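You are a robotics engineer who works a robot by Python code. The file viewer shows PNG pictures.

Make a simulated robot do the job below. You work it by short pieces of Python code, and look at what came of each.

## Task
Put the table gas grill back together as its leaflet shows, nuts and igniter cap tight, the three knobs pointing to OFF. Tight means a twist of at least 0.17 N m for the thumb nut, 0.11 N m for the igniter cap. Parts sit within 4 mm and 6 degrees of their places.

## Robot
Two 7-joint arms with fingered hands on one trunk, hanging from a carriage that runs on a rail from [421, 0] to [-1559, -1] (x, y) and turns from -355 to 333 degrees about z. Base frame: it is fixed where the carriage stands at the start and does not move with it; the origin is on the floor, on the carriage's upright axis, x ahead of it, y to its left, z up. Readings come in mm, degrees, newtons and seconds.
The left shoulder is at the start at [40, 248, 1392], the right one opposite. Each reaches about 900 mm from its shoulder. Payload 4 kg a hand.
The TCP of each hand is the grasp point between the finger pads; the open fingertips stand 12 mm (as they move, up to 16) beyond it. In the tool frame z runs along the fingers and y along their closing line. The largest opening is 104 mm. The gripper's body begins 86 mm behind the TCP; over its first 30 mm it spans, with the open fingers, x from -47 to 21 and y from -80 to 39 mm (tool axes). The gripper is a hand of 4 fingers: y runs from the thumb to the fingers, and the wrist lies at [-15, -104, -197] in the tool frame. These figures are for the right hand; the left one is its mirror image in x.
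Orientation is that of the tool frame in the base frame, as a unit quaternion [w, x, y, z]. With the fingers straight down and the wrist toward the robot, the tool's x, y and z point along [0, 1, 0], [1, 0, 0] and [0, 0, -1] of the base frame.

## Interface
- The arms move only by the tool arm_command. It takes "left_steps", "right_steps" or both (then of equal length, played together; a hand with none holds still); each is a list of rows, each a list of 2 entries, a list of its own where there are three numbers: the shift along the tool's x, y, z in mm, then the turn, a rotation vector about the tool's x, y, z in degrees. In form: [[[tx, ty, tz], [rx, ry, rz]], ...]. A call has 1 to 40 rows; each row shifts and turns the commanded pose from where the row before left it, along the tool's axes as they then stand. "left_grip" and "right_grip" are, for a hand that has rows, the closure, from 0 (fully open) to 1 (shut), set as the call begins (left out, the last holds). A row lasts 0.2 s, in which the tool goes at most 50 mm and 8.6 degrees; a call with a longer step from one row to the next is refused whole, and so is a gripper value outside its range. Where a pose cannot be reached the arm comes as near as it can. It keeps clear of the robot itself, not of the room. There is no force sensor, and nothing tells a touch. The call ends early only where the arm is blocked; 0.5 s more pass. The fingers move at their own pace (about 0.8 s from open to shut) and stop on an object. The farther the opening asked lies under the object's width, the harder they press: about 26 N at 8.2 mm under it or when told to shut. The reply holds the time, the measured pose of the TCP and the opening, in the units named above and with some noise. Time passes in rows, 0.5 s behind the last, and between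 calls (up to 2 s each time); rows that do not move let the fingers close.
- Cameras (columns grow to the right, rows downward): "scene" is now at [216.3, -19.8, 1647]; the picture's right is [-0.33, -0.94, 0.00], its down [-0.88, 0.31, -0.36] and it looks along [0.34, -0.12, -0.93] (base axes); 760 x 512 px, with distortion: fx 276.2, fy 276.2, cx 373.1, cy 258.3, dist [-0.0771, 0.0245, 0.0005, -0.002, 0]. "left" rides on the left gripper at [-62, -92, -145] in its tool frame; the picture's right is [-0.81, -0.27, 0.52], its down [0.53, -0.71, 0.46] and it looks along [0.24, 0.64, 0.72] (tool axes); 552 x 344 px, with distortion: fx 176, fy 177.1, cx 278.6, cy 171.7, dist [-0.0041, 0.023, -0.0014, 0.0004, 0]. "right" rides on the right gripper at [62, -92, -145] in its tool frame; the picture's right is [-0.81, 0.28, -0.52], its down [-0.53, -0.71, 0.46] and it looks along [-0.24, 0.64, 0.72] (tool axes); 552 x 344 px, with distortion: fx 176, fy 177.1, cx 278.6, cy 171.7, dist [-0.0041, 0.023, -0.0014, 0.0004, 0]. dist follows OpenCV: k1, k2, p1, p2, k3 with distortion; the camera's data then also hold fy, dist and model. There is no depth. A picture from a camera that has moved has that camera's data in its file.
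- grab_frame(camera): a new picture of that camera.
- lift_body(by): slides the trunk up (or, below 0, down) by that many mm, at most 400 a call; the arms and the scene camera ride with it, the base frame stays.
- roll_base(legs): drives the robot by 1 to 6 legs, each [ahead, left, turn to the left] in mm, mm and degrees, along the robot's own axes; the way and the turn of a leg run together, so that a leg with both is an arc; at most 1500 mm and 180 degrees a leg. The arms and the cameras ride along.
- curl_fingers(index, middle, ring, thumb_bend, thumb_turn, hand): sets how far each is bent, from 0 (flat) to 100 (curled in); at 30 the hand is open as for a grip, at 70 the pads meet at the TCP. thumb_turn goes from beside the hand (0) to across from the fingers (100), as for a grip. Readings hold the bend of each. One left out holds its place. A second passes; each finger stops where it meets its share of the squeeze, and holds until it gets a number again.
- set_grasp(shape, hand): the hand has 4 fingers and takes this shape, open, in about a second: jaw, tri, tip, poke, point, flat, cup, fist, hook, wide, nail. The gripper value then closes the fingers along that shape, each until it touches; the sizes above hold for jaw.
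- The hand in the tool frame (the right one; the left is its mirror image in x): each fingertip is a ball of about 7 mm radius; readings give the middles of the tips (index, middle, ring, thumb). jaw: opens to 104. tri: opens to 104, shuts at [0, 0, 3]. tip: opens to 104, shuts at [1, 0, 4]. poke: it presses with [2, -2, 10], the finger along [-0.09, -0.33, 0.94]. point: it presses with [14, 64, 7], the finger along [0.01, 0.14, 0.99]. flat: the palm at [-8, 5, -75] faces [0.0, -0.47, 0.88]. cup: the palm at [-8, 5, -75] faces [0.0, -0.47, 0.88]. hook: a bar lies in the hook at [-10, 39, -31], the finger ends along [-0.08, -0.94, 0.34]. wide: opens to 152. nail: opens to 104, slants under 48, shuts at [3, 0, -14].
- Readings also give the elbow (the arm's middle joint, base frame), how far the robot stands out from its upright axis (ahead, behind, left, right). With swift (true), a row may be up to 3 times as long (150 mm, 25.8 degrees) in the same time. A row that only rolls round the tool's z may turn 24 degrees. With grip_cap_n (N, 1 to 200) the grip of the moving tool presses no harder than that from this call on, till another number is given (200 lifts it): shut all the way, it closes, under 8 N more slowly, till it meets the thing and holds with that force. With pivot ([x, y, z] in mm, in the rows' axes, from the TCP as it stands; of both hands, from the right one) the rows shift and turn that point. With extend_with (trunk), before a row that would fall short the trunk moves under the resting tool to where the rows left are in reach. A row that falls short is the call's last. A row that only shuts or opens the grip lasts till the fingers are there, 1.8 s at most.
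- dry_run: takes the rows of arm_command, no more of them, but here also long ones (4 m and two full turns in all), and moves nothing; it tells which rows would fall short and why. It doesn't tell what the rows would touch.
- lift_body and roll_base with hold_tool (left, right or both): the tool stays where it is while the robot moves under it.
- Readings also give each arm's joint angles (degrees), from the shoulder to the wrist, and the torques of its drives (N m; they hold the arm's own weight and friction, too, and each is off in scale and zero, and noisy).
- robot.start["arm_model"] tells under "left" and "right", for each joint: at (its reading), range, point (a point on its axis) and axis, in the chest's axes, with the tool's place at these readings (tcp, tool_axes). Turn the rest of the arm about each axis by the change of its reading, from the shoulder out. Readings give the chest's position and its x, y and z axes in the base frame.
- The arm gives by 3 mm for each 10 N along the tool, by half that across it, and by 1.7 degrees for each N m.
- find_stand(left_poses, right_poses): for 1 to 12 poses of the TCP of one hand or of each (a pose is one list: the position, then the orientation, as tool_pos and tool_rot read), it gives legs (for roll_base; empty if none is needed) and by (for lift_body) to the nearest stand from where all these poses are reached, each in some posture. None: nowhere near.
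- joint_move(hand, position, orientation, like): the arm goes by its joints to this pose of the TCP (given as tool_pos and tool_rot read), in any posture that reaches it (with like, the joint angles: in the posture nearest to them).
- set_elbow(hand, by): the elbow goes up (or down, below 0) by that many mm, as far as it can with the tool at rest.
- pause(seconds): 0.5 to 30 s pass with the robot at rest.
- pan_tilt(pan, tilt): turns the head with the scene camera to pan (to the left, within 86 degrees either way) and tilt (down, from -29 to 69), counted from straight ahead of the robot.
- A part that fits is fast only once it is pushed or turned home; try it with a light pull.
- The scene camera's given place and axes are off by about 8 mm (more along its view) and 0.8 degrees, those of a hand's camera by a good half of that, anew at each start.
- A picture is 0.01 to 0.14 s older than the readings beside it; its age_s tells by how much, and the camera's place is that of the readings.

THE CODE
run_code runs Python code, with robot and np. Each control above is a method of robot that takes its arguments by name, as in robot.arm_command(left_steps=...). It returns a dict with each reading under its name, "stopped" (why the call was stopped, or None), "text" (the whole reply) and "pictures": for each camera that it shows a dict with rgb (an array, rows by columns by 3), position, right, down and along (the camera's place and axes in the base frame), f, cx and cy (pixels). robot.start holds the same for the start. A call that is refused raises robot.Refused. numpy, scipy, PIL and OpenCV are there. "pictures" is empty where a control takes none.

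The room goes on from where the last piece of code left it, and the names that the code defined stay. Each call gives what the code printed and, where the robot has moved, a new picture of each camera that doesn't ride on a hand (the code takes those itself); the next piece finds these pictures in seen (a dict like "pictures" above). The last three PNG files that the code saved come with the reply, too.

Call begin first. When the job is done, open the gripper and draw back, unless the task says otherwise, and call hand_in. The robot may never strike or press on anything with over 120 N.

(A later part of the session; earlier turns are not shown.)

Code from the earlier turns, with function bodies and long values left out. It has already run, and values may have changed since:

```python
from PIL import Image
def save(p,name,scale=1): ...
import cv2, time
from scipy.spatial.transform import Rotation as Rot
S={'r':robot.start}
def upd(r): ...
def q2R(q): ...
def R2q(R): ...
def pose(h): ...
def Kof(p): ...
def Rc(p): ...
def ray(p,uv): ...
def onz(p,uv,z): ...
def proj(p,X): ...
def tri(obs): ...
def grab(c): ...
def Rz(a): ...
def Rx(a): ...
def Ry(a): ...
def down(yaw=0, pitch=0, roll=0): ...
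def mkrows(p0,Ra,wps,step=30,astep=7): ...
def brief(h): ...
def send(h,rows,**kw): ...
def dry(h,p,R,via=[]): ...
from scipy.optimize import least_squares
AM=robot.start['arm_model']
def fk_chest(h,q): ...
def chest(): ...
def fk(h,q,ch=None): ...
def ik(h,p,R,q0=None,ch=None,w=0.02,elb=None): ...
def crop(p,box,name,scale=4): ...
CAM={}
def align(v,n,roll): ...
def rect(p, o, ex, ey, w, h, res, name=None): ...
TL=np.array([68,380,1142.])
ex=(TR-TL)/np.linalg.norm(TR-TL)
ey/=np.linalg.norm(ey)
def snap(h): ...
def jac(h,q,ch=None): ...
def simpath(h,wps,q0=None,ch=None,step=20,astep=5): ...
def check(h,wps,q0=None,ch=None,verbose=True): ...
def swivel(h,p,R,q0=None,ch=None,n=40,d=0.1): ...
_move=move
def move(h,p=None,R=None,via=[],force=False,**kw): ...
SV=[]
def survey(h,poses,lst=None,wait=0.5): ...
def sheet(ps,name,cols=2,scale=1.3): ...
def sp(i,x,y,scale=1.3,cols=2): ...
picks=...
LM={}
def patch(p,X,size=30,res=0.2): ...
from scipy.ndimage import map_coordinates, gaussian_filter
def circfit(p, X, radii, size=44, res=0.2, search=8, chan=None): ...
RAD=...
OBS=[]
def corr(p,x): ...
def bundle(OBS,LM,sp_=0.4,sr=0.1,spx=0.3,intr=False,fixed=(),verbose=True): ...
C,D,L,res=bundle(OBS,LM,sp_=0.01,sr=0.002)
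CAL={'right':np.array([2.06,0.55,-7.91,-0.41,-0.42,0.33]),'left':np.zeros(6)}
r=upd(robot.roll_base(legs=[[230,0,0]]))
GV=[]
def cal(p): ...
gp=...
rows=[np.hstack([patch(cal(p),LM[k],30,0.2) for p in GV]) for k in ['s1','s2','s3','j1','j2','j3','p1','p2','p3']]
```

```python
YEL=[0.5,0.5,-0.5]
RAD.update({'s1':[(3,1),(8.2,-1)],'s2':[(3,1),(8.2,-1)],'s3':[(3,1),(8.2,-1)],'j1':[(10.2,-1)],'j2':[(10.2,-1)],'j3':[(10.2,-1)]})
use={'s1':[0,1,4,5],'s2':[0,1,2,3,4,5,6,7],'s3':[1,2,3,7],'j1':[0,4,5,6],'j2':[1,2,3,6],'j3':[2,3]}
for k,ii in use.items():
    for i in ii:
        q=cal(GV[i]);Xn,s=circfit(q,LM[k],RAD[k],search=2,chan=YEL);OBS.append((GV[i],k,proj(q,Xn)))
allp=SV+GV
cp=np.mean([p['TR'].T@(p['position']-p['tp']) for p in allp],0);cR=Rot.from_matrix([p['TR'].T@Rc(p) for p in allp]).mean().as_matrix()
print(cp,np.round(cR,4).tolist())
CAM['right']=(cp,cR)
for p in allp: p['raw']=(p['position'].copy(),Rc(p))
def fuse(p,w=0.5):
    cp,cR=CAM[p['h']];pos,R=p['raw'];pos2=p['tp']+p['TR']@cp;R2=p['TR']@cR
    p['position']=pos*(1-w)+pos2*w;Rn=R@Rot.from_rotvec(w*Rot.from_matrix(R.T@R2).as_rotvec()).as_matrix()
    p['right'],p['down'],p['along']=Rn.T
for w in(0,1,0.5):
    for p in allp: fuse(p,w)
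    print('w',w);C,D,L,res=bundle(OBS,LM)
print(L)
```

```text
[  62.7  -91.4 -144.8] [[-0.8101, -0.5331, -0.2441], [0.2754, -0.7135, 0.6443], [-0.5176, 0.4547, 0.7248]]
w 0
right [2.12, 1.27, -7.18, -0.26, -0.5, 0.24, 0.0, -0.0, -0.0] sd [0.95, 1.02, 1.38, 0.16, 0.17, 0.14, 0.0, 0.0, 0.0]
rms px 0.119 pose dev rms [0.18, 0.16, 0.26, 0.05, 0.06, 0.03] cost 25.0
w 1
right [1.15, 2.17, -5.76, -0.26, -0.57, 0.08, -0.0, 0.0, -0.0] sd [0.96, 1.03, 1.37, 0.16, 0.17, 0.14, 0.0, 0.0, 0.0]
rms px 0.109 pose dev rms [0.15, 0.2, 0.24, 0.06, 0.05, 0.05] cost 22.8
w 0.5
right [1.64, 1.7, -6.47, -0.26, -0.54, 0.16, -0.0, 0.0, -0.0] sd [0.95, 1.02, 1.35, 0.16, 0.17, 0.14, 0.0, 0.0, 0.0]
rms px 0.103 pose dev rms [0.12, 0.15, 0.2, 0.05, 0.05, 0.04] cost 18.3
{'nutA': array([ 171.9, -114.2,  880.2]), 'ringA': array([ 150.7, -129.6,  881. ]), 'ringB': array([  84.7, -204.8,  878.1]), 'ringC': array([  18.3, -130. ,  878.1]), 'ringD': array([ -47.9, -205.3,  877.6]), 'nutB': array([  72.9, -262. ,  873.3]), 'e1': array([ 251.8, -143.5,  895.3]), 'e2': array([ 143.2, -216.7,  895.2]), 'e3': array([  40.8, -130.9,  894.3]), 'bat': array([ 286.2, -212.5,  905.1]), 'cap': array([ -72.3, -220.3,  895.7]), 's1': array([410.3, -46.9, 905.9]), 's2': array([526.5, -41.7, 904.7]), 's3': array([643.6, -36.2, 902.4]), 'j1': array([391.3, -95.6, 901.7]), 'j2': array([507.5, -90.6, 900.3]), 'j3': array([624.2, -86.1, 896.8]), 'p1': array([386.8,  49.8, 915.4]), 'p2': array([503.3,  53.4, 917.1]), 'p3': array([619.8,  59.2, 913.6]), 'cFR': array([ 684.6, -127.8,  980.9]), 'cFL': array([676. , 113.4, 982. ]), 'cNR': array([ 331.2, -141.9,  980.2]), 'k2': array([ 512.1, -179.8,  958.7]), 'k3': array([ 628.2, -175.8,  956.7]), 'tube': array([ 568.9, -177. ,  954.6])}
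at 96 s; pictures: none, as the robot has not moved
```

```python
LOG=[]
def upd(r):
    if 'left_tool_pos' in r:
        S['r']=r; LOG.append({k:v for k,v in r.items() if k not in('pictures','text')})
    if r.get('stopped'): print('STOPPED:',r['stopped'])
    return r
def snap(h):
    p=robot.grab_frame(camera=h)['pictures'][h];p['h']=h;p['ch']=chest();p['t']=S['r']['time'];p['raw']=(np.array(p['position']).copy(),Rc(p))
    if h!='scene':
        p['tp'],p['TR']=pose(h);p['q']=np.array(S['r'][h+'_joint angles']);p['tips']=np.array(S['r'][h+'_fingertips']);fuse(p)
    return p
M=np.diag([-1,1,1.])
CAM['left']=(M@CAM['right'][0],M@CAM['right'][1]@M)
print(CAM['left'])
HS=np.array([[-11,40,-45,36],[-13,-5,-90,45],[-13,-45,-125,42],[-15,-72,-155,42],[-15,-104,-197,75],[0,-55,-45,20],[62,-92,-145,35]],float)
def spheres(h,P,R,pts,tips=None):
    s=HS.copy()
    if h=='left': s[:,0]*=-1
    tips=np.array(S['r'][h+'_fingertips'] if tips is None else tips)
    s=np.r_[np.c_[tips,np.full(4,9.)],s]
    w=np.c_[s[:,:3]@R.T+P,s[:,3]]
    fa=[np.r_[pts[3]+(pts[5]-pts[3])*t,r] for t,r in((0,65),(.2,55),(.4,50),(.6,50),(.8,50))]
    ua=[np.r_[pts[1]+(pts[3]-pts[1])*t,60] for t in(.3,.55,.8)]
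    return np.r_[w,fa,ua]
def boxd(X,lo,hi):
    d=np.maximum(np.array(lo)-X,X-np.array(hi));return np.linalg.norm(np.maximum(d,0),axis=1)+np.minimum(d.max(1),0)
BOXES={'table':([-480,-280,0],[800,520,915]),'grill':([322,-225,860],[690,118,984]),'sill':([770,-520,1080],[900,480,1180]),'box':([640,180,860],[790,340,960]),'rub':([-420,240,860],[80,520,1100])}
def envd(s,skip=()):
    X=s[:,:3];d={k:boxd(X,*b)-s[:,3] for k,b in BOXES.items() if k not in skip}
    d['wallL']=510-X[:,1]-s[:,3];d['wallF']=810-X[:,0]-s[:,3]
    nrm=np.cross(ex,ey);nrm*=np.sign(-nrm[1]);u=np.c_[(X-TL)@ex,(X-TL)@ey,(X-TL)@nrm]
    d['leaf']=boxd(u,[-5,5,-200],[430,340,5])-s[:,3]
    return {k:float(v.min()) for k,v in d.items()}
def armd(s1,s2): return float((np.linalg.norm(s1[:,None,:3]-s2[None,:,:3],axis=2)-s1[:,None,3]-s2[None,:,3]).min())
def cursph(h,q=None,ch=None):
    P,R,pts,_=jac(h,S['r'][h+'_joint angles'] if q is None else q,ch);return spheres(h,P,R,pts)
OTHER={'left':'right','right':'left'}
def check(h,wps,q0=None,ch=None,verbose=True,skip=(),clear=8):
    o=simpath(h,wps,q0,ch);rg=np.array(AM[h]['range']);Q=np.array([x[0] for x in o]);E=np.array([x[1] for x in o])
    mg=np.minimum(Q-rg[:,0],rg[:,1]-Q).min(0);err=max(x[2] for x in o);so=cursph(OTHER[h],None,ch);D={}
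    for q in Q:
        s=cursph(h,q,ch);d=envd(s,skip);d['arm']=armd(s,so)
        for k,v in d.items(): D[k]=min(D.get(k,1e9),v)
    ok=mg.min()>2 and err<3 and min(D.values())>clear
    if verbose or (not ok and verbose is not None): print('check',h,'ok' if ok else 'BAD','margins',mg.round(0),'err %.1f'%err,{k:round(v) for k,v in D.items() if v<40},'qend',Q[-1].round(0))
    return ok
def move(h,p=None,R=None,via=[],force=False,skip=(),**kw):
    p0,Ra=pose(h)
    if p is None:p=p0
    if not check(h,list(via)+[(p,R)],verbose=False,skip=skip) and not force: raise RuntimeError('path check failed')
    return _move(h,p,R,via=via,**kw)
print(envd(cursph('left')),envd(cursph('right')))
move('right',[450,-250,1080],down(0))
r=upd(robot.roll_base(legs=[[-280,0,0]]));print(r['chest position'])
def campose(h,target,dist,az,el,vt,roll):
    n=-np.array([np.cos(np.radians(el))*np.cos(np.radians(az)),np.cos(np.radians(el))*np.sin(np.radians(az)),np.sin(np.radians(el))])
    R=align(vt,n,roll);return np.array(target)-dist*n-R@CAM[h][0],R
def pixdir(h,u,v):
    d=np.array([(u-278.6)/176,(v-171.7)/177.1,1]);d=CAM[h][1]@d;return d/np.linalg.norm(d)
rng=np.random.default_rng(0)
def randviews(h,target,nv,tries=3000,dist=(200,300),minang=25,maxang=60):
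    out=[];q=np.array(S['r'][h+'_joint angles'],float);p0,Ra=pose(h);Rs=[Ra]
    for t in range(tries):
        u=rng.uniform(90,200);u=u if h=='right' else 552-u
        p,R=campose(h,target,rng.uniform(*dist),rng.uniform(0,360),rng.uniform(30,90),pixdir(h,u,rng.uniform(110,240)),rng.uniform(0,360))
        an=[np.degrees(Rot.from_matrix(x.T@R).magnitude()) for x in Rs]
        if min(an)<minang or an[-1]>maxang or p[2]<950: continue
        o=simpath(h,[(p,R)],q,step=60,astep=15);rg=np.array(AM[h]['range']);Q=np.array([x[0] for x in o])
        if np.minimum(Q-rg[:,0],rg[:,1]-Q).min()<12: continue
        if check(h,[(p,R)],q,verbose=None,clear=35):
            out.append((p,R));q=Q[-1];Rs.append(R)
            if len(out)==nv:break
    return out
t0=time.time();vs=randviews('right',[90,-170,880],14,tries=6000);print(len(vs),time.time()-t0)
for p,R in vs: print(p,np.round(R[:,2],2).tolist(),np.round(R[:,1],2).tolist())
```

```text
(array([ -62.7,  -91.4, -144.8]), array([[-0.8,  0.5,  0.2],
       [-0.3, -0.7,  0.6],
       [ 0.5,  0.5,  0.7]]))
{'table': 265.1546349293353, 'grill': 269.08684084500743, 'sill': 161.4780117645806, 'box': 316.61017476537626, 'rub': 121.24025496465924, 'wallL': 99.02028455188196, 'wallF': 160.15313201729407, 'leaf': 47.306452841735606} {'table': 78.90436086388956, 'grill': 13.97449607562217, 'sill': 66.8693073925677, 'box': 406.61921284830026, 'rub': 593.4542272039918, 'wallL': 716.402317121828, 'wallF': 103.85211521671226, 'leaf': 526.1407035813802}
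right t 97.7 pos [ 450.9 -249.5 1080.1] yaw -0.0 z [0.003, 0.003, -1.0] open 103.6 q [-13.0, 48.0, -24.1, 125.7, 7.9, -61.5, 48.2] elb [72.6, -481.0, 1309.5]
[-225.2, 1.0, 1537.5]
14 3.490278720855713
[   1.7 -316.5  992.8] [-0.19, -0.03, -0.98] [0.89, -0.43, -0.16]
[ 124.7 -278.6  973.6] [-0.03, -0.43, -0.9] [0.99, -0.11, 0.02]
[ 138.3 -182.4 1026.8] [0.56, -0.3, -0.77] [0.66, 0.72, 0.2]
[ 182.1 -235.1  990.3] [0.11, -0.44, -0.89] [0.9, 0.42, -0.09]
[ 205.1 -292.1  991.7] [0.34, 0.04, -0.94] [0.58, 0.78, 0.24]
[ 205.7 -135.7 1037. ] [0.33, -0.21, -0.92] [0.19, 0.97, -0.15]
[ 252.1 -111.4 1019.5] [0.38, -0.53, -0.76] [-0.05, 0.81, -0.59]
[ 47.7  -9.4 987. ] [0.36, -0.08, -0.93] [-0.81, 0.47, -0.36]
[ 179.4  -95.6 1011.3] [0.16, -0.1, -0.98] [-0.2, 0.97, -0.13]
[ 127.1 -121.1 1016.1] [0.79, -0.5, -0.35] [0.3, 0.82, -0.48]
[ 223.9 -189.3 1043.2] [0.16, -0.66, -0.74] [0.5, 0.7, -0.52]
[ 131.1 -250.6  993.8] [-0.48, -0.32, -0.82] [0.82, 0.18, -0.55]
[  62.6 -306.9 1009.5] [-0.56, -0.29, -0.77] [0.78, -0.49, -0.39]
[ -11.  -283.2  985.7] [-0.09, 0.03, -1.0] [0.59, -0.8, -0.08]
at 100 s; pictures: scene
```

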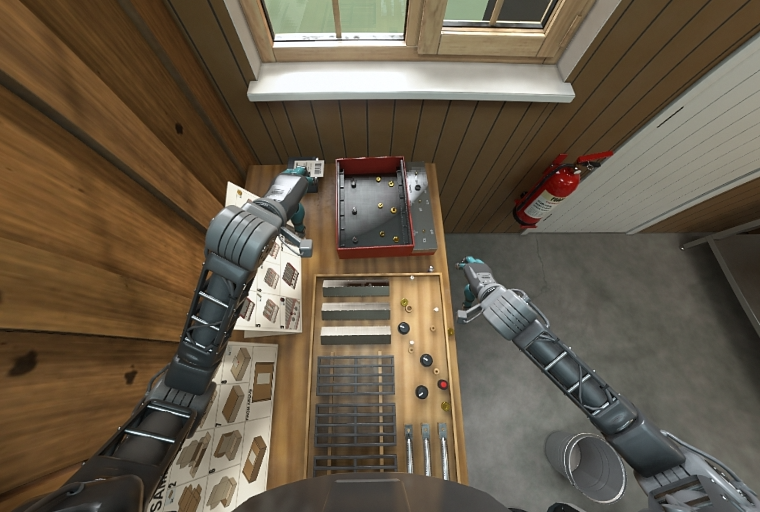

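```python
CV=[];survey('right',vs,CV);brief('right')
move('right',[150,-400,1150],down(0,10))
vs=randviews('left',[90,-170,880],12,tries=10000,dist=(200,330));print(len(vs))
for p,R in vs: print(p,np.round(R[:,2],2).tolist(),np.round(R[:,1],2).tolist())
sheet(CV,'a.png',3,0.8)
```

```text
right t 133.1 pos [  -9.9 -282.   985.5] yaw -53.6 z [-0.085, 0.035, -0.996] open 103.6 q [4.2, 59.6, -74.0, 124.6, -4.3, -90.9, 131.0] elb [-163.7, -511.8, 1349.3]
right t 135.3 pos [ 148.8 -402.6 1151.3] yaw 0.1 z [0.175, 0.0, -0.985] open 103.6 q [15.8, 101.2, -65.1, 131.5, -12.8, -32.4, 105.4] elb [-185.4, -573.2, 1576.9]
12
[ 127.4  -66.2 1028.6] [-0.04, 0.1, -0.99] [0.99, 0.16, -0.03]
[ 200.   -55.3 1015.7] [-0.28, 0.24, -0.93] [0.92, -0.21, -0.33]
[ 200.   -46.3 1017. ] [0.04, -0.26, -0.97] [0.63, -0.74, 0.22]
[ 178.7 -137.1 1045.4] [-0.06, 0.42, -0.9] [0.46, -0.79, -0.4]
[ 188.2 -195.3 1066.4] [0.26, 0.12, -0.96] [-0.02, -0.99, -0.13]
[ 171.3 -114.4  967.4] [0.48, 0.14, -0.87] [0.46, -0.88, 0.12]
[ 137.8 -121.2 1039.2] [0.57, -0.43, -0.7] [-0.17, -0.89, 0.41]
[  68.5    1.7 1029.3] [0.55, 0.06, -0.84] [0.71, -0.56, 0.42]
[ 177.1    3.5 1019.6] [0.12, 0.13, -0.98] [0.8, -0.6, 0.02]
[  65.6 -126.2 1066. ] [0.8, 0.38, -0.47] [0.4, -0.92, -0.06]
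[ 154.1 -224.2 1018.8] [0.65, -0.22, -0.73] [-0.48, -0.86, -0.18]
[ -24.6 -218.1 1032.9] [0.68, -0.31, -0.67] [-0.73, -0.26, -0.63]
at 135 s; pictures: scene, a.png
```

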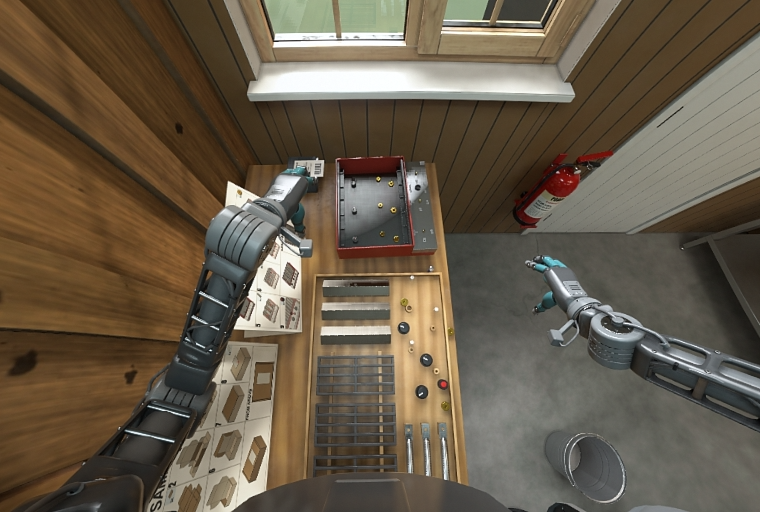

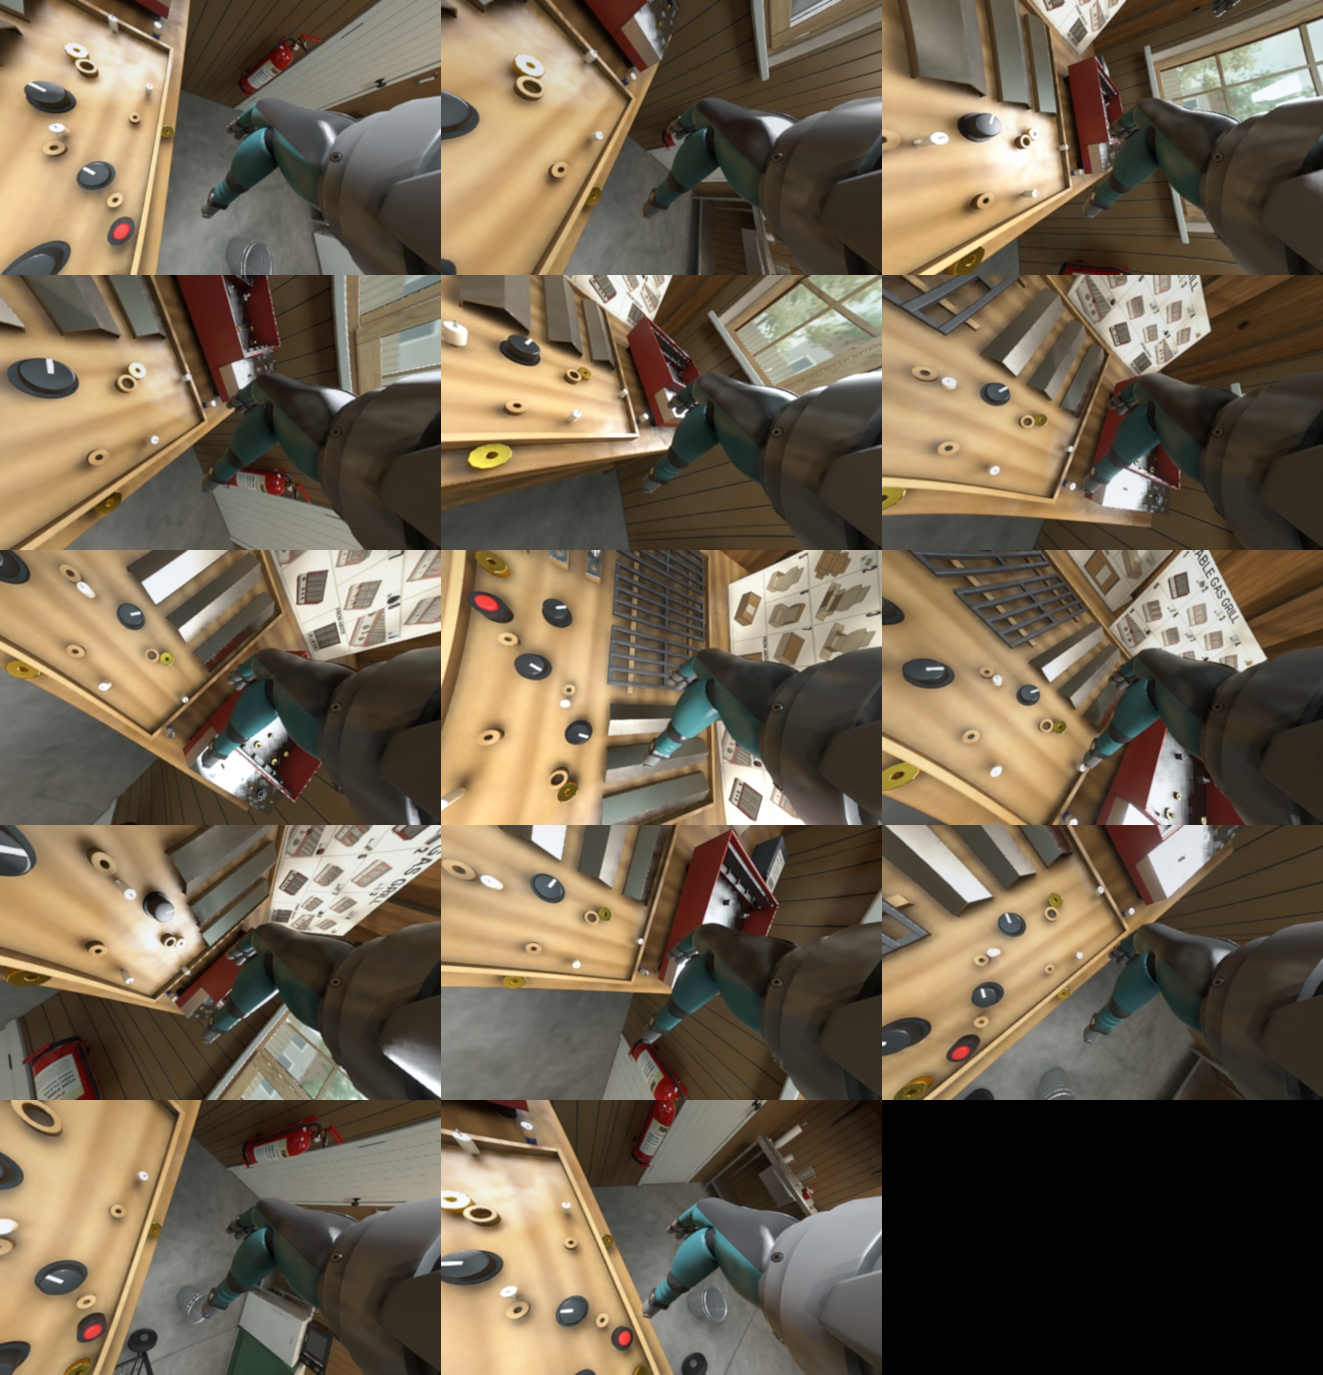

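```python
upd(robot.set_elbow(hand='right',by=-250));brief('right')
LV=[]
for p,R in vs:
    if not check('left',[(p,R)],verbose=False,clear=25): continue
    qp=simpath('left',[(p,R)])[-1][0]
    r=move('left',p,R,quiet=True,step=25,astep=6)
    if r.get('stopped'): break
    upd(robot.pause(seconds=0.5));LV.append(snap('left'));print((LV[-1]['q']-qp).round(0),S['r']['left_elbow'])
sheet(LV,'a.png',3,0.8)
```

```text
right t 138.3 pos [ 148.9 -402.4 1151. ] yaw -0.1 z [0.175, -0.0, -0.985] open 103.6 q [106.1, 108.9, -145.7, 131.3, 8.9, -32.0, 66.9] elb [-262.8, -562.4, 1491.0]
[ 7.  5. -7.  0.  8. -5.  6.] [-138.8, 221.9, 1216.5]
[ 2.  2. -3.  0.  3. -0.  2.] [-46.9, 217.5, 1244.7]
[-1.  0.  0.  0. -0.  0. -0.] [-79.3, 365.2, 1254.9]
[ 3.  1. -4. -0.  4.  1.  3.] [23.6, 195.8, 1295.2]
[ 5.  1. -6.  0.  4.  3.  5.] [54.0, 215.5, 1320.4]
[-0.  0.  1. -0.  0.  1. -0.] [-67.2, 277.0, 1234.6]
[ 0.  0. -0.  0.  1. -0. -1.] [-58.4, 369.4, 1264.7]
[ 3.  4. -4.  0.  2. -4.  3.] [-330.7, 313.7, 1253.4]
[ 0.  0. -0.  0.  0. -0.  0.] [-174.1, 304.0, 1218.4]
[ 0. -0. -0. -0. -0. -0.  0.] [-201.4, 239.7, 1212.9]
[ 0.  0. -1.  0.  1.  0.  0.] [6.3, 233.2, 1277.7]
[-6.  2.  5. -0. -4. -2. -6.] [-3.2, 198.6, 1272.0]
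at 171 s; pictures: scene, a.png
```

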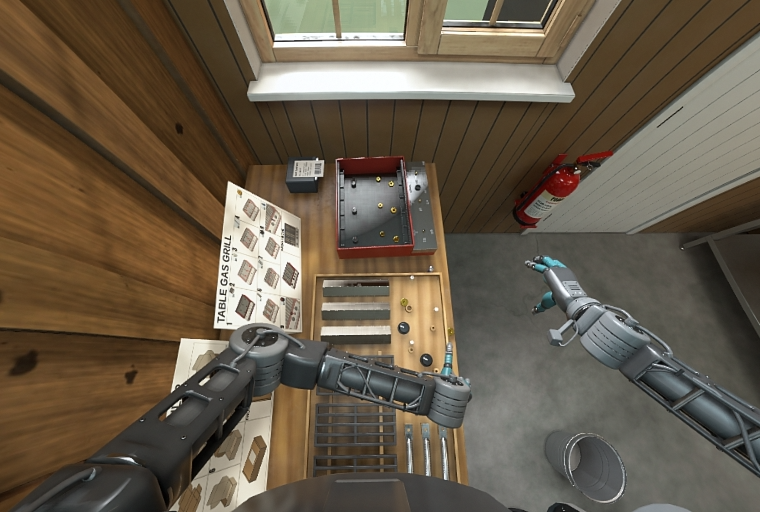

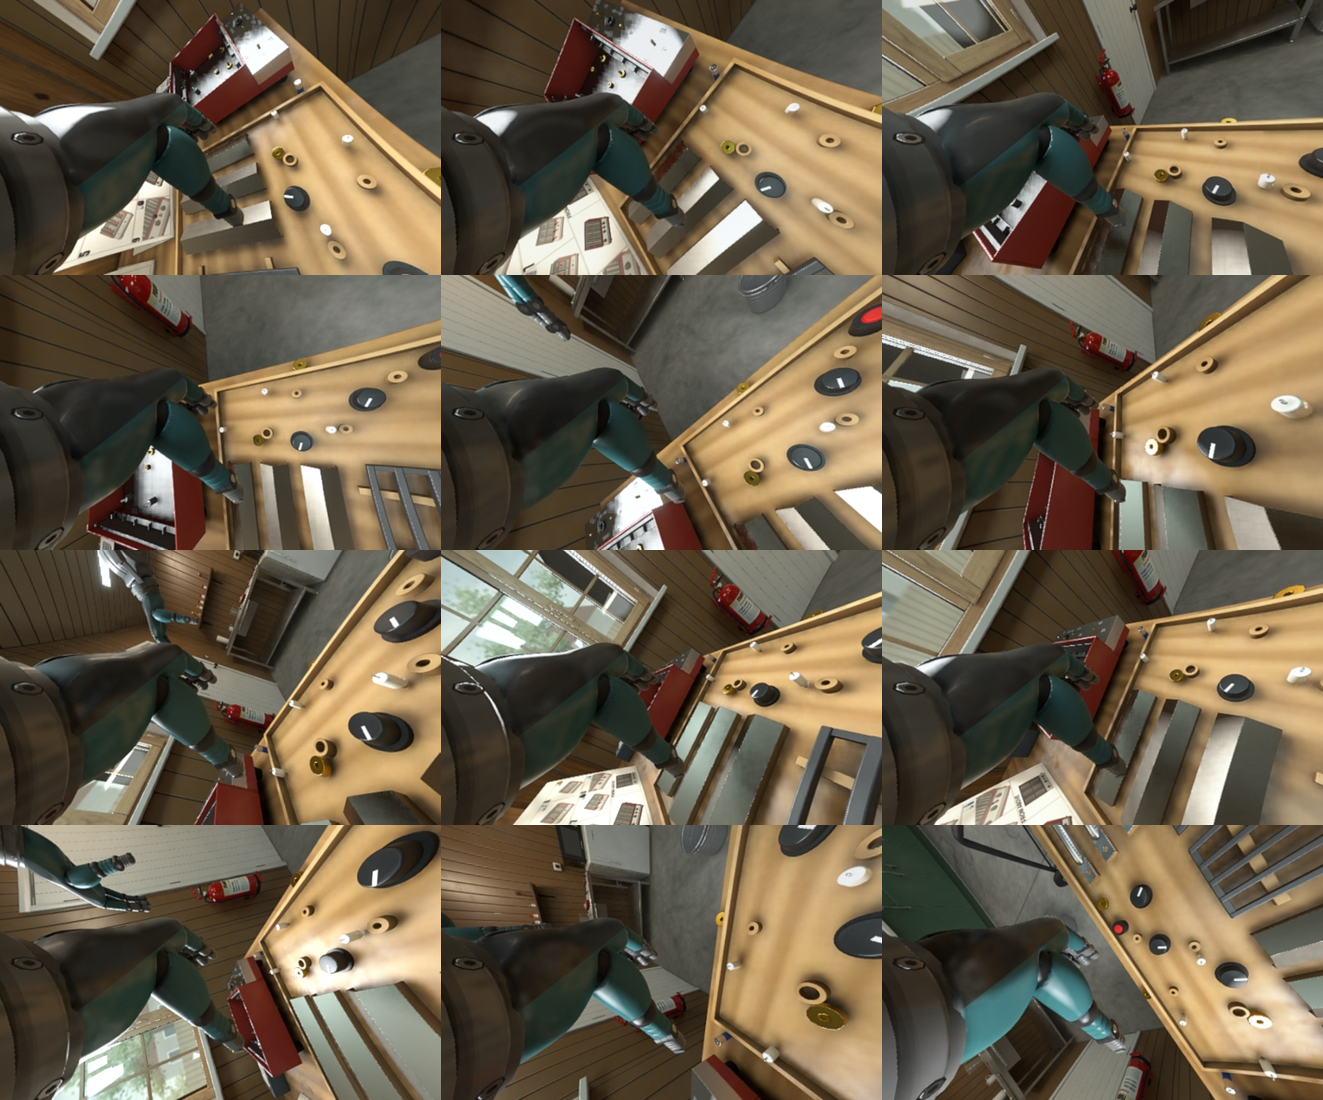

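```python
LM.update(L);CAL['right']=C['right'][:6]
cpl=np.mean([p['TR'].T@(p['raw'][0]-p['tp']) for p in LV],0);print(cpl, np.mean([p['TR'].T@(p['raw'][0]-p['tp']) for p in SV+GV+CV],0))
cp=np.mean([p['TR'].T@(p['raw'][0]-p['tp']) for p in SV+GV+CV]+[M@p['TR'].T@(p['raw'][0]-p['tp']) for p in LV],0)
cR=Rot.from_matrix([p['TR'].T@p['raw'][1] for p in SV+GV+CV]+[M@p['TR'].T@p['raw'][1]@M for p in LV]).mean().as_matrix()
CAM['right']=(cp,cR);CAM['left']=(M@cp,M@cR@M);print(cp)
for p in SV+GV+CV+LV: fuse(p)
def visible(p,X,margin=14,minel=33):
    d=p['position']-X
    if -d@p['along']<30 or np.degrees(np.arcsin(d[2]/np.linalg.norm(d)))<minel: return False
    u,v=proj(p,X)
    if not(margin<u<552-margin and margin<v<344-margin): return False
    if p['h']=='left': u=557-u
    return not(u>240 and v>110)
def autoobs(ps,keys,search,minscore=0.8):
    out=[];tiles=[]
    for p in ps:
        q=cal(p)
        for k in keys:
            if visible(q,LM[k]):
                Xn,s=circfit(q,LM[k],RAD[k],search=search,chan=YEL if k[0] in'sj' else None)
                if s>minscore: out.append((p,k,proj(q,Xn)));tiles.append(patch(q,Xn,20,0.4))
    return out,tiles
def tilesheet(t,name,cols=20):
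    t=list(t)+[np.zeros_like(t[0])]*(-len(t)%cols)
    Image.fromarray(np.vstack([np.hstack(t[i:i+cols]) for i in range(0,len(t),cols)])).save(name)
keys=['ringA','ringB','ringC','ringD']
o1,t1=autoobs(CV,keys,4);o2,t2=autoobs(LV,keys,9)
tilesheet(t1+t2,'a.png')
OB=[o for o in OBS if not o[1].startswith('e')]+o1+o2
C,D,L,res=bundle(OB,LM);print(L)
print([round(float(abs(r).max()),1) for r in res])
```

```text
[ -62.4  -91.8 -144. ] [  62.6  -91.4 -145. ]
[  62.5  -91.5 -144.7]
left [1.27, 2.98, 7.46, 0.09, 0.77, -0.26, 0.0, -0.0, -0.0] sd [0.65, 0.68, 0.62, 0.12, 0.14, 0.11, 0.0, 0.0, 0.0]
right [1.0, 1.8, -7.88, -0.13, -0.35, 0.13, 0.0, -0.0, -0.0] sd [0.5, 0.52, 0.47, 0.09, 0.1, 0.09, 0.0, 0.0, 0.0]
rms px 0.117 pose dev rms [0.12, 0.17, 0.17, 0.05, 0.04, 0.04] cost 42.2
{'nutA': array([ 172.1, -114. ,  880.9]), 'ringA': array([ 150.9, -129.4,  881.7]), 'ringB': array([  84.8, -204.8,  878.7]), 'ringC': array([  18.4, -129.7,  878.5]), 'ringD': array([ -47.6, -205.1,  878.7]), 'nutB': array([  73. , -262. ,  873.4]), 'e1': array([ 251.8, -143.5,  895.3]), 'e2': array([ 143.2, -216.7,  895.2]), 'e3': array([  40.8, -130.9,  894.3]), 'bat': array([ 286.2, -212.5,  905.1]), 'cap': array([ -72.3, -220.3,  895.7]), 's1': array([410.2, -46.7, 906.3]), 's2': array([526.5, -41.4, 905.6]), 's3': array([643.5, -36. , 903.8]), 'j1': array([391.3, -95.4, 902.2]), 'j2': array([507.5, -90.3, 901. ]), 'j3': array([624.2, -85.8, 898. ]), 'p1': array([386.8,  49.8, 915.4]), 'p2': array([503.3,  53.4, 917.1]), 'p3': array([619.8,  59.2, 913.6]), 'cFR': array([ 684.6, -127.8,  980.9]), 'cFL': array([676. , 113.4, 982. ]), 'cNR': array([ 331.2, -141.9,  980.2]), 'k2': array([ 512.1, -179.8,  958.7]), 'k3': array([ 628.2, -175.8,  956.7]), 'tube': array([ 568.9, -177. ,  954.6])}
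[0.1, 0.2, 0.3, 0.3, 0.2, 0.1, 0.2, 0.2, 0.2, 0.1, 0.2, 0.5, 0.1, 0.1, 0.2, 0.1, 0.2, 0.1, 0.2, 0.2, 0.1, 0.2, 0.1, 0.1, 0.1, 0.2, 0.1, 0.1, 0.1, 0.1, 0.1, 0.2, 0.4, 0.1, 0.1, 0.2, 0.3, 0.2, 0.1, 0.2, 0.6, 0.1]
at 171 s; pictures: a.png
```

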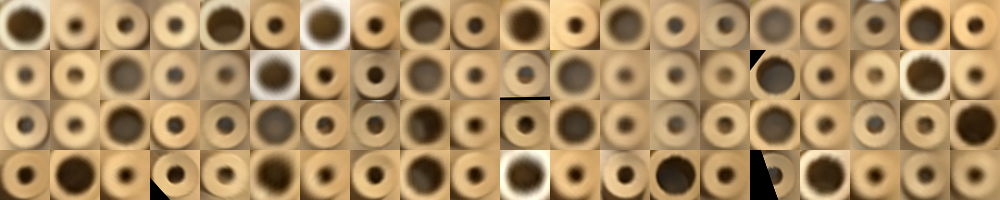

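```python
LM.update(L);CAL={h:C[h][:6].copy() for h in C}
def viewplan(target,dist,az,el,h='left',tries=400,daz=10,delv=8,pix=((400,500),(70,270)),clear=20,via=[],so=None):
    best=[];q=np.array(S['r'][h+'_joint angles'],float);p0,Ra=pose(h);rg=np.array(AM[h]['range']);cand=[]
    for t in range(tries):
        u=rng.uniform(*pix[0]);u=u if h=='left' else 557-u
        p,R=campose(h,target,dist,az+rng.uniform(-daz,daz),el+rng.uniform(-delv,delv),pixdir(h,u,rng.uniform(*pix[1])),rng.uniform(0,360))
        cand.append((np.degrees(Rot.from_matrix(Ra.T@R).magnitude()),p,R))
    so=cursph(OTHER[h]) if so is None else so
    for an,p,R in cand:
        if an>130: continue
        o=simpath(h,list(via)+[(p,R)],q,step=80,astep=20);Q=np.array([x[0] for x in o]);mg=np.minimum(Q-rg[:,0],rg[:,1]-Q)
        if mg.min()<6 and mg[-1].min()<10 or o[-1][2]>2: continue
        s=cursph(h,Q[-1]);d=min(min(envd(s).values()),armd(s,so))
        if d<clear: continue
        best.append((min(mg[-1].min(),25)+min(d,60)*0.5-an*0.1,p,R))
    best.sort(key=lambda x:-x[0])
    for sc,p,R in best[:15]:
        if check(h,list(via)+[(p,R)],verbose=None,clear=min(clear,12)): return p,R
    print('no view',len(best));return None
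move('left',[100,0,1150],down(-40,15))
r=upd(robot.joint_move(hand='right',position=[250,-280,1120],orientation=R2q(down(0)),like=[0,35,-20,115,10,-65,35]));brief('right')
v=viewplan([250,-280,1150],190,90,0);print(v)
```

```text
left t 175.7 pos [  99.5   -0.9 1149.4] yaw -40.0 z [0.202, -0.17, -0.964] open 103.9 q [-9.1, 29.8, -45.8, 134.3, -1.1, -55.1, 18.3] elb [-211.2, 392.9, 1245.0]
right t 180.3 pos [ 250.4 -279.4 1120.2] yaw 0.2 z [0.001, 0.001, -1.0] open 103.6 q [-3.4, 38.6, -14.6, 118.1, 18.7, -67.8, 30.2] elb [-171.2, -442.8, 1279.8]
(array([ 379.8, -180.7, 1138.1]), array([[ 0.7,  0.6,  0.4],
       [ 0.7, -0.3, -0.7],
       [-0.3,  0.8, -0.6]]))
at 180 s; pictures: scene
```

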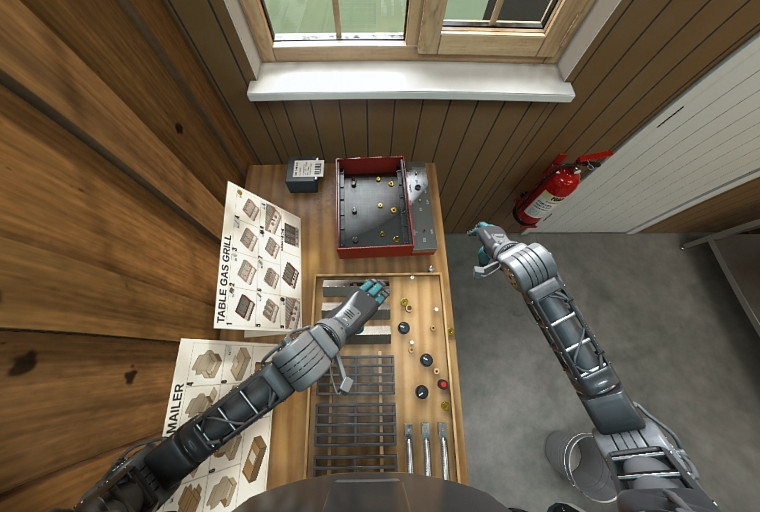

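```python
move('left',*v)
Z=[[0,0,0],[0,0,0]]
def grip(h,g,n=1,cap=None):
    r=send(h,[Z]*n,grip=float(g),grip_cap_n=cap);return r
def lookat(p,X,size,res,up=(0,0,1)):
    # virtual upright view centred on X
    n=np.array(X)-p['position'];n/=np.linalg.norm(n);e1=np.cross(n,up);e1/=np.linalg.norm(e1);e2=np.cross(n,e1)
    w,h=(size,size) if np.isscalar(size) else size
    return rect(p,np.array(X)-e1*w/2-e2*h/2,e1,e2,w,h,res)
def tips(h='right'):
    r=S['r'];print(r[h+'_shape'],'open',r[h+'_opening'],'bend',r[h+'_bend'],'tips',r[h+'_fingertips'])
T=[];T2=[]
for sh in('tip','tri','nail','jaw'):
    upd(robot.set_grasp(shape=sh,hand='right'));tips()
    for g in(0.6,0.75,0.88):
        grip('right',g);tips()
        if g!=0.75:
            P,R=pose('right');T.append(lookat(cal(snap('left')),P+[0,0,25],(120,120),0.4));T2.append(lookat(cal(snap('right')),P+[0,0,10],(90,90),0.3))
tilesheet(T,'a.png',4);tilesheet(T2,'b.png',4)
```

```text
left t 183.2 pos [ 379.4 -181.3 1136.9] yaw -27.6 z [0.403, -0.695, -0.596] open 103.9 q [33.5, 1.7, -58.8, 57.6, 24.3, 11.7, 21.8] elb [7.5, 234.7, 1278.4]
tip open 103.3 bend [31.0, 92.0, 92.0, 30.0, 97.0] tips [[1.2, 58.5, 3.3], [-9.7, -1.8, -45.1], [-25.2, -8.2, -51.4], [0.1, -58.7, 2.0]]
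tip open 38.2 bend [54.0, 93.0, 95.0, 55.0, 100.0] tips [[-0.5, 26.1, 4.5], [-8.7, -4.1, -47.4], [-25.2, -7.5, -55.8], [-1.3, -27.4, 2.8]]
tip open 25.1 bend [60.0, 93.0, 95.0, 60.0, 100.0] tips [[-0.5, 18.8, 3.7], [-8.7, -4.1, -47.4], [-24.4, -7.2, -54.4], [-0.3, -20.0, 2.9]]
tip open 11.9 bend [67.0, 93.0, 95.0, 65.0, 100.0] tips [[1.0, 10.4, 3.1], [-9.1, -3.5, -48.3], [-25.0, -6.6, -56.2], [0.2, -12.7, 1.4]]
tri open 95.4 bend [32.0, 35.0, 95.0, 33.0, 97.0] tips [[8.0, 55.4, 3.8], [-9.4, 51.3, 4.0], [-25.0, -6.6, -56.2], [-0.3, -58.4, 1.6]]
tri open 42.1 bend [54.0, 54.0, 95.0, 54.0, 100.0] tips [[8.1, 28.8, 3.6], [-9.0, 27.4, 4.0], [-24.5, -6.9, -54.9], [-0.3, -27.6, 2.6]]
tri open 24.3 bend [60.0, 61.0, 95.0, 61.0, 100.0] tips [[9.1, 19.7, 3.8], [-8.5, 18.7, 3.8], [-24.5, -6.9, -54.9], [0.0, -19.2, 2.9]]
tri open 10.4 bend [66.0, 65.0, 95.0, 67.0, 100.0] tips [[8.3, 12.2, 3.9], [-9.1, 13.3, 3.8], [-24.9, -6.9, -56.9], [-0.7, -12.2, 3.0]]
nail open 94.7 bend [33.0, 91.0, 95.0, 34.0, 100.0] tips [[0.7, 53.1, 3.6], [-9.4, -3.9, -43.3], [-24.9, -6.9, -56.9], [0.3, -58.1, 1.9]]
nail open 41.7 bend [64.0, 93.0, 95.0, 42.0, 100.0] tips [[1.1, 27.9, -14.6], [-9.1, -3.8, -46.7], [-25.4, -7.3, -54.5], [1.7, -28.1, -15.1]]
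nail open 26.9 bend [71.0, 93.0, 95.0, 50.0, 100.0] tips [[2.6, 20.6, -14.1], [-9.1, -3.8, -46.7], [-25.4, -7.3, -54.5], [2.2, -21.1, -14.5]]
nail open 12.6 bend [73.0, 93.0, 95.0, 50.0, 100.0] tips [[3.1, 13.0, -14.4], [-9.1, -3.8, -46.7], [-25.4, -7.3, -54.5], [1.6, -15.0, -14.6]]
jaw open 93.5 bend [32.0, 33.0, 34.0, 35.0, 98.0] tips [[4.1, 58.1, 3.3], [-11.0, 54.7, 3.9], [-28.3, 53.8, 2.4], [0.9, -57.6, 1.8]]
jaw open 40.7 bend [54.0, 54.0, 54.0, 55.0, 100.0] tips [[5.7, 27.9, 4.4], [-11.3, 27.6, 3.5], [-26.8, 27.2, 0.1], [-0.5, -27.1, 3.5]]
jaw open 25.9 bend [61.0, 60.0, 60.0, 60.0, 100.0] tips [[6.0, 19.8, 3.6], [-11.1, 19.8, 3.8], [-26.6, 21.1, -0.1], [-0.1, -20.1, 3.6]]
jaw open 11.1 bend [66.0, 65.0, 65.0, 66.0, 100.0] tips [[5.9, 13.0, 3.4], [-10.5, 12.8, 3.0], [-26.9, 14.7, -0.4], [0.2, -11.3, 2.8]]
at 205 s; pictures: scene, a.png, b.png
```

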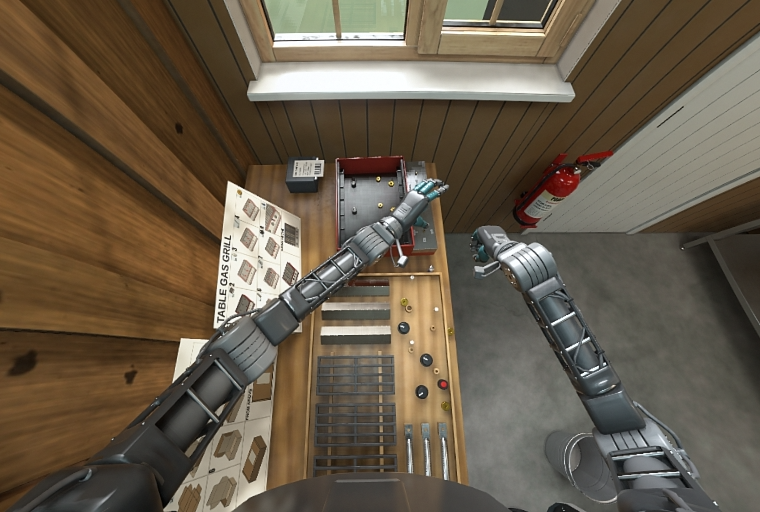

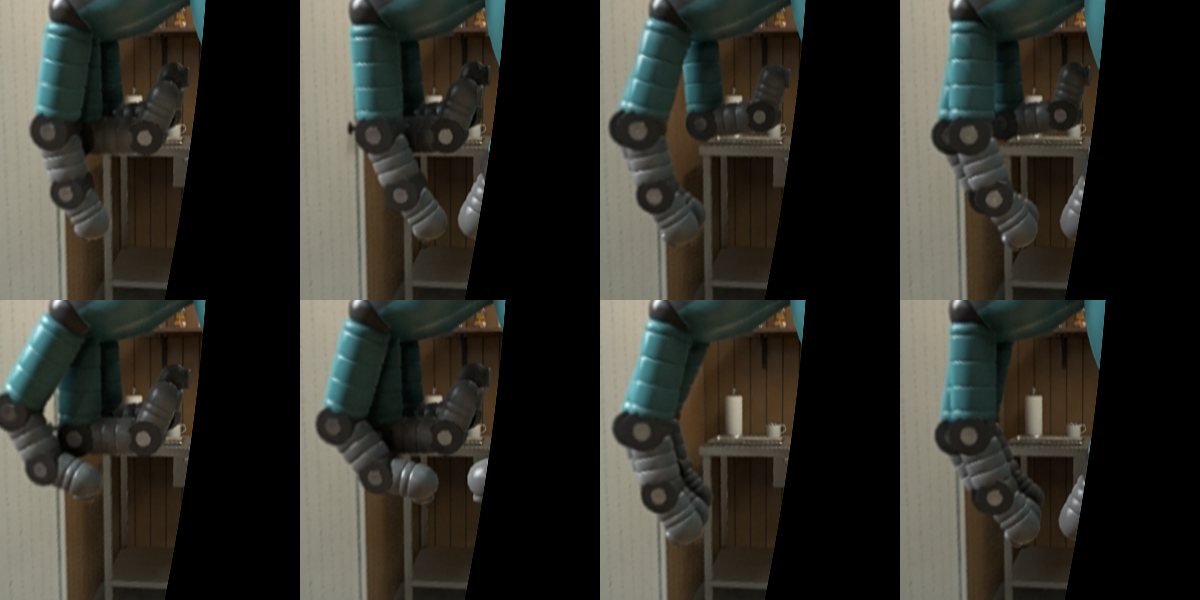

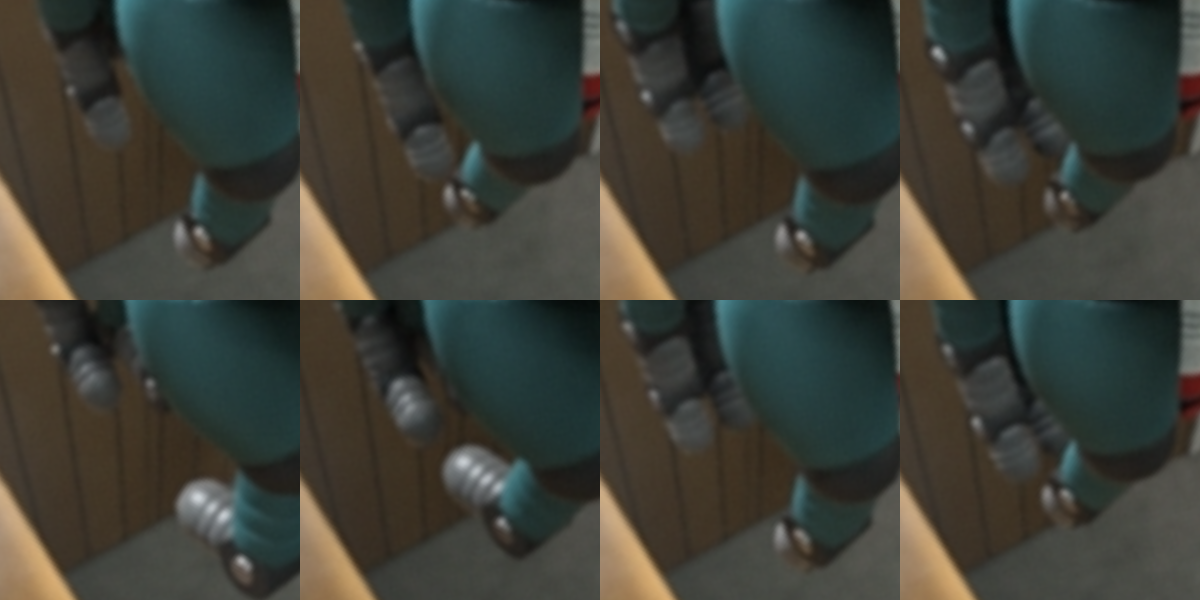

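```python
ALL=SV+GV+CV+LV
def pixres(p,X):
    X=np.array(X,float);n=X-p['position'];n/=np.linalg.norm(n);e1=np.cross(n,[0,0,1]);e1/=np.linalg.norm(e1);e2=np.cross(n,e1)
    u=proj(p,X);return np.sqrt(np.linalg.norm(proj(p,X+e1)-u)*np.linalg.norm(proj(p,X+e2)-u))
def elev(p,X): d=p['position']-X;return np.degrees(np.arcsin(d[2]/np.linalg.norm(d)))
def azim(p,X): d=p['position']-X;return np.degrees(np.arctan2(d[1],d[0]))
def bestviews(X,ps,n=5,maxel=55,minel=0,margin=10):
    c=[(pixres(cal(p),X),i) for i,p in enumerate(ps) if visible(cal(p),np.array(X,float),margin,minel) and elev(p,X)<maxel]
    return [ps[i] for r,i in sorted(c)[::-1][:n]]
def label(im,s):
    im=im.copy();cv2.putText(im,s,(3,12),cv2.FONT_HERSHEY_SIMPLEX,0.4,(0,255,255),1);return im
T=[]
for X,sz in(([40.8,-130.9,885],50),([143.2,-216.7,885],50),([172,-114,876],50),([286,-212,885],70)):
    b=bestviews(X,ALL)
    T+=[label(lookat(cal(p),X,sz,sz/250),'%s az%.0f el%.0f'%(p['h'],azim(p,X),elev(p,X))) for p in b]+[np.zeros((250,250,3),np.uint8)]*(5-len(b))
tilesheet(T,'a.png',5)
```

```text
Traceback (most recent call last):
  File "code30", line 17, in <module>
    tilesheet(T,'a.png',5)
    ~~~~~~~~~^^^^^^^^^^^^^
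  File "code27", line 26, in tilesheet
    Image.fromarray(np.vstack([np.hstack(t[i:i+cols]) for i in range(0,len(t),cols)])).save(name)
                    ~~~~~~~~~^^^^^^^^^^^^^^^^^^^^^^^^^^^^^^^^^^^^^^^^^^^^^^^^^^^^^^^^
ValueError: all the input array dimensions except for the concatenation axis must match exactly, but along dimension 1, the array at index 0 has size 1250 and the array at index 3 has size 1245
at 205 s; pictures: none, as the robot has not moved
```

```python
def tilesheet(t,name,cols=20):
    h,w=t[0].shape[:2];t=[x if x.shape[:2]==(h,w) else cv2.resize(x,(w,h)) for x in t];cols=min(cols,len(t))
    t=list(t)+[np.zeros_like(t[0])]*(-len(t)%cols)
    Image.fromarray(np.vstack([np.hstack(t[i:i+cols]) for i in range(0,len(t),cols)])).save(name)
tilesheet(T,'a.png',5)
```

```text
at 205 s; pictures: a.png
```

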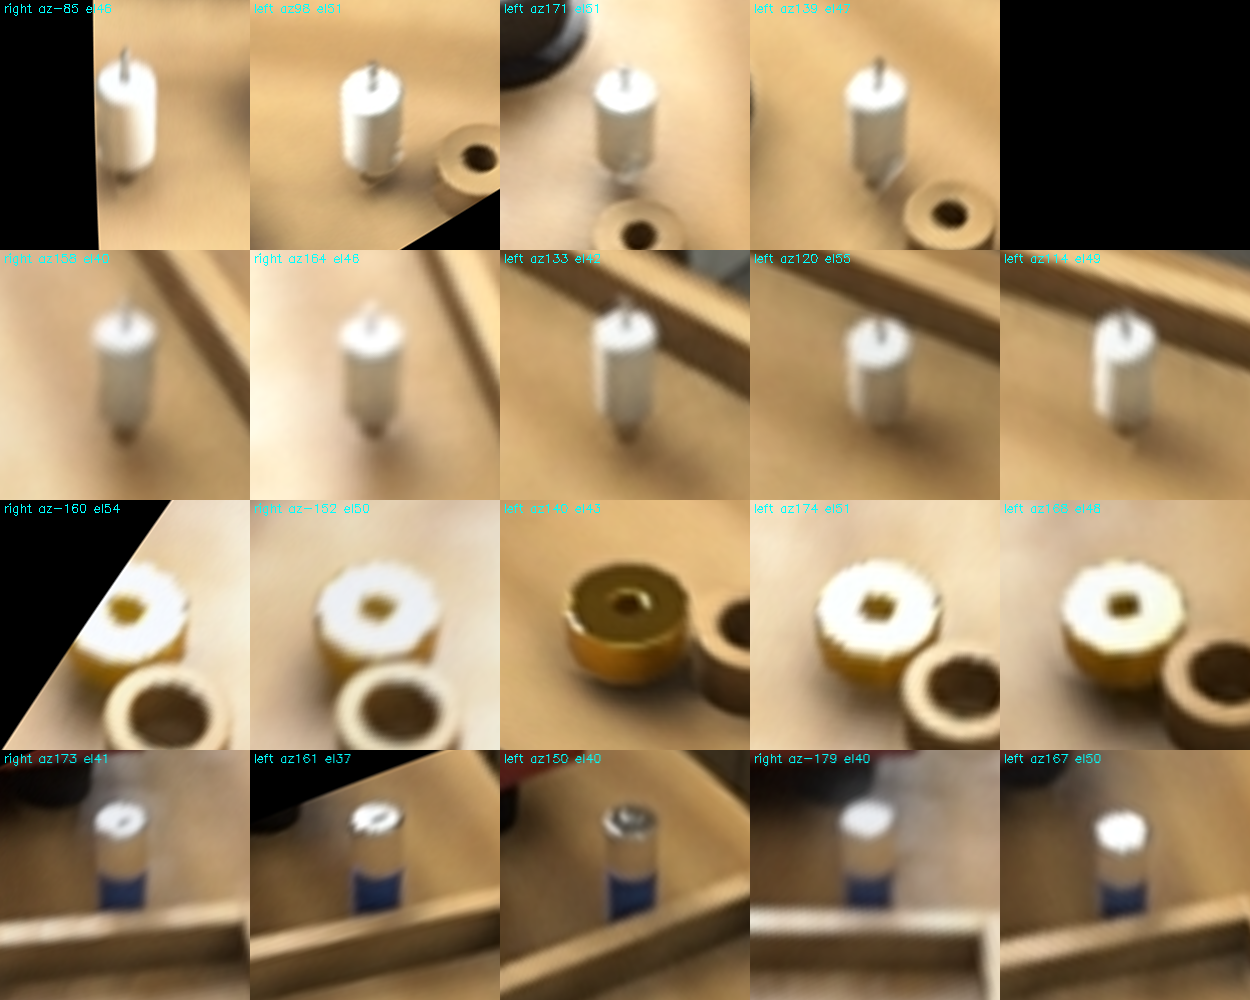

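```python
def gridim(im,res,o,step=10,sx=1,sy=1):
    # o: plane coords of the top-left pixel ; sx,sy signs
    im=im.copy();ov=im.copy();h,w=im.shape[:2]
    for ax,nn,s,o0 in((0,w,sx,o[0]),(1,h,sy,o[1])):
        lo,hi=sorted([o0,o0+s*nn*res])
        for v in np.arange(np.ceil(lo/step)*step,hi,step):
            k=int(round((v-o0)*s/res))
            cv2.line(ov,(k,0) if ax==0 else(0,k),(k,h) if ax==0 else(w,k),(0,255,255),1)
            cv2.putText(im,'%g'%v,(k+1,10) if ax==0 else(0,k-2),cv2.FONT_HERSHEY_SIMPLEX,0.33,(255,255,0),1)
    return cv2.addWeighted(im,0.8,ov,0.2,0)
def toolview(p,plane,off=0,h='right',w=160,z0=-110,z1=30,res=0.3,PR=None):
    P,R=PR or pose(h);a={'x':1,'y':0}[plane];o=np.zeros(3);o[a]=-w/2;o[2]=z0;o[1-a]=off
    return gridim(rect(p,P+R@o,R[:,a],R[:,2],w,z1-z0,res),res,(-w/2,z0))
upd(robot.set_grasp(shape='tri',hand='right'));grip('right',0.76);tips()
T=[]
move('right',[290,-330,1100],down(0));T.append(toolview(cal(snap('left')),'x'))
move('right',[290,-330,1100],down(90));T.append(toolview(cal(snap('left')),'y',25))
tilesheet(T,'a.png',2)
print(snap('left')['position'])
```

```text
tri open 24.6 bend [61.0, 61.0, 95.0, 61.0, 100.0] tips [[9.7, 19.4, 4.0], [-8.4, 19.5, 4.1], [-25.2, -7.7, -54.8], [0.2, -21.1, 3.1]]
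right t 209.2 pos [ 289.6 -330.8 1099.1] yaw 0.2 z [-0.001, -0.001, -1.0] open 25.3 q [1.2, 40.2, -13.3, 106.7, 25.4, -61.1, 23.6] elb [-149.8, -456.7, 1287.9]
right t 212.3 pos [ 289.3 -329.1 1099.9] yaw 89.9 z [0.006, 0.006, -1.0] open 25.3 q [28.6, 44.1, -29.3, 74.2, 87.5, -81.9, -85.4] elb [-46.5, -462.7, 1339.5]
[ 223.8  -94.  1171.7]
at 212 s; pictures: scene, a.png
```

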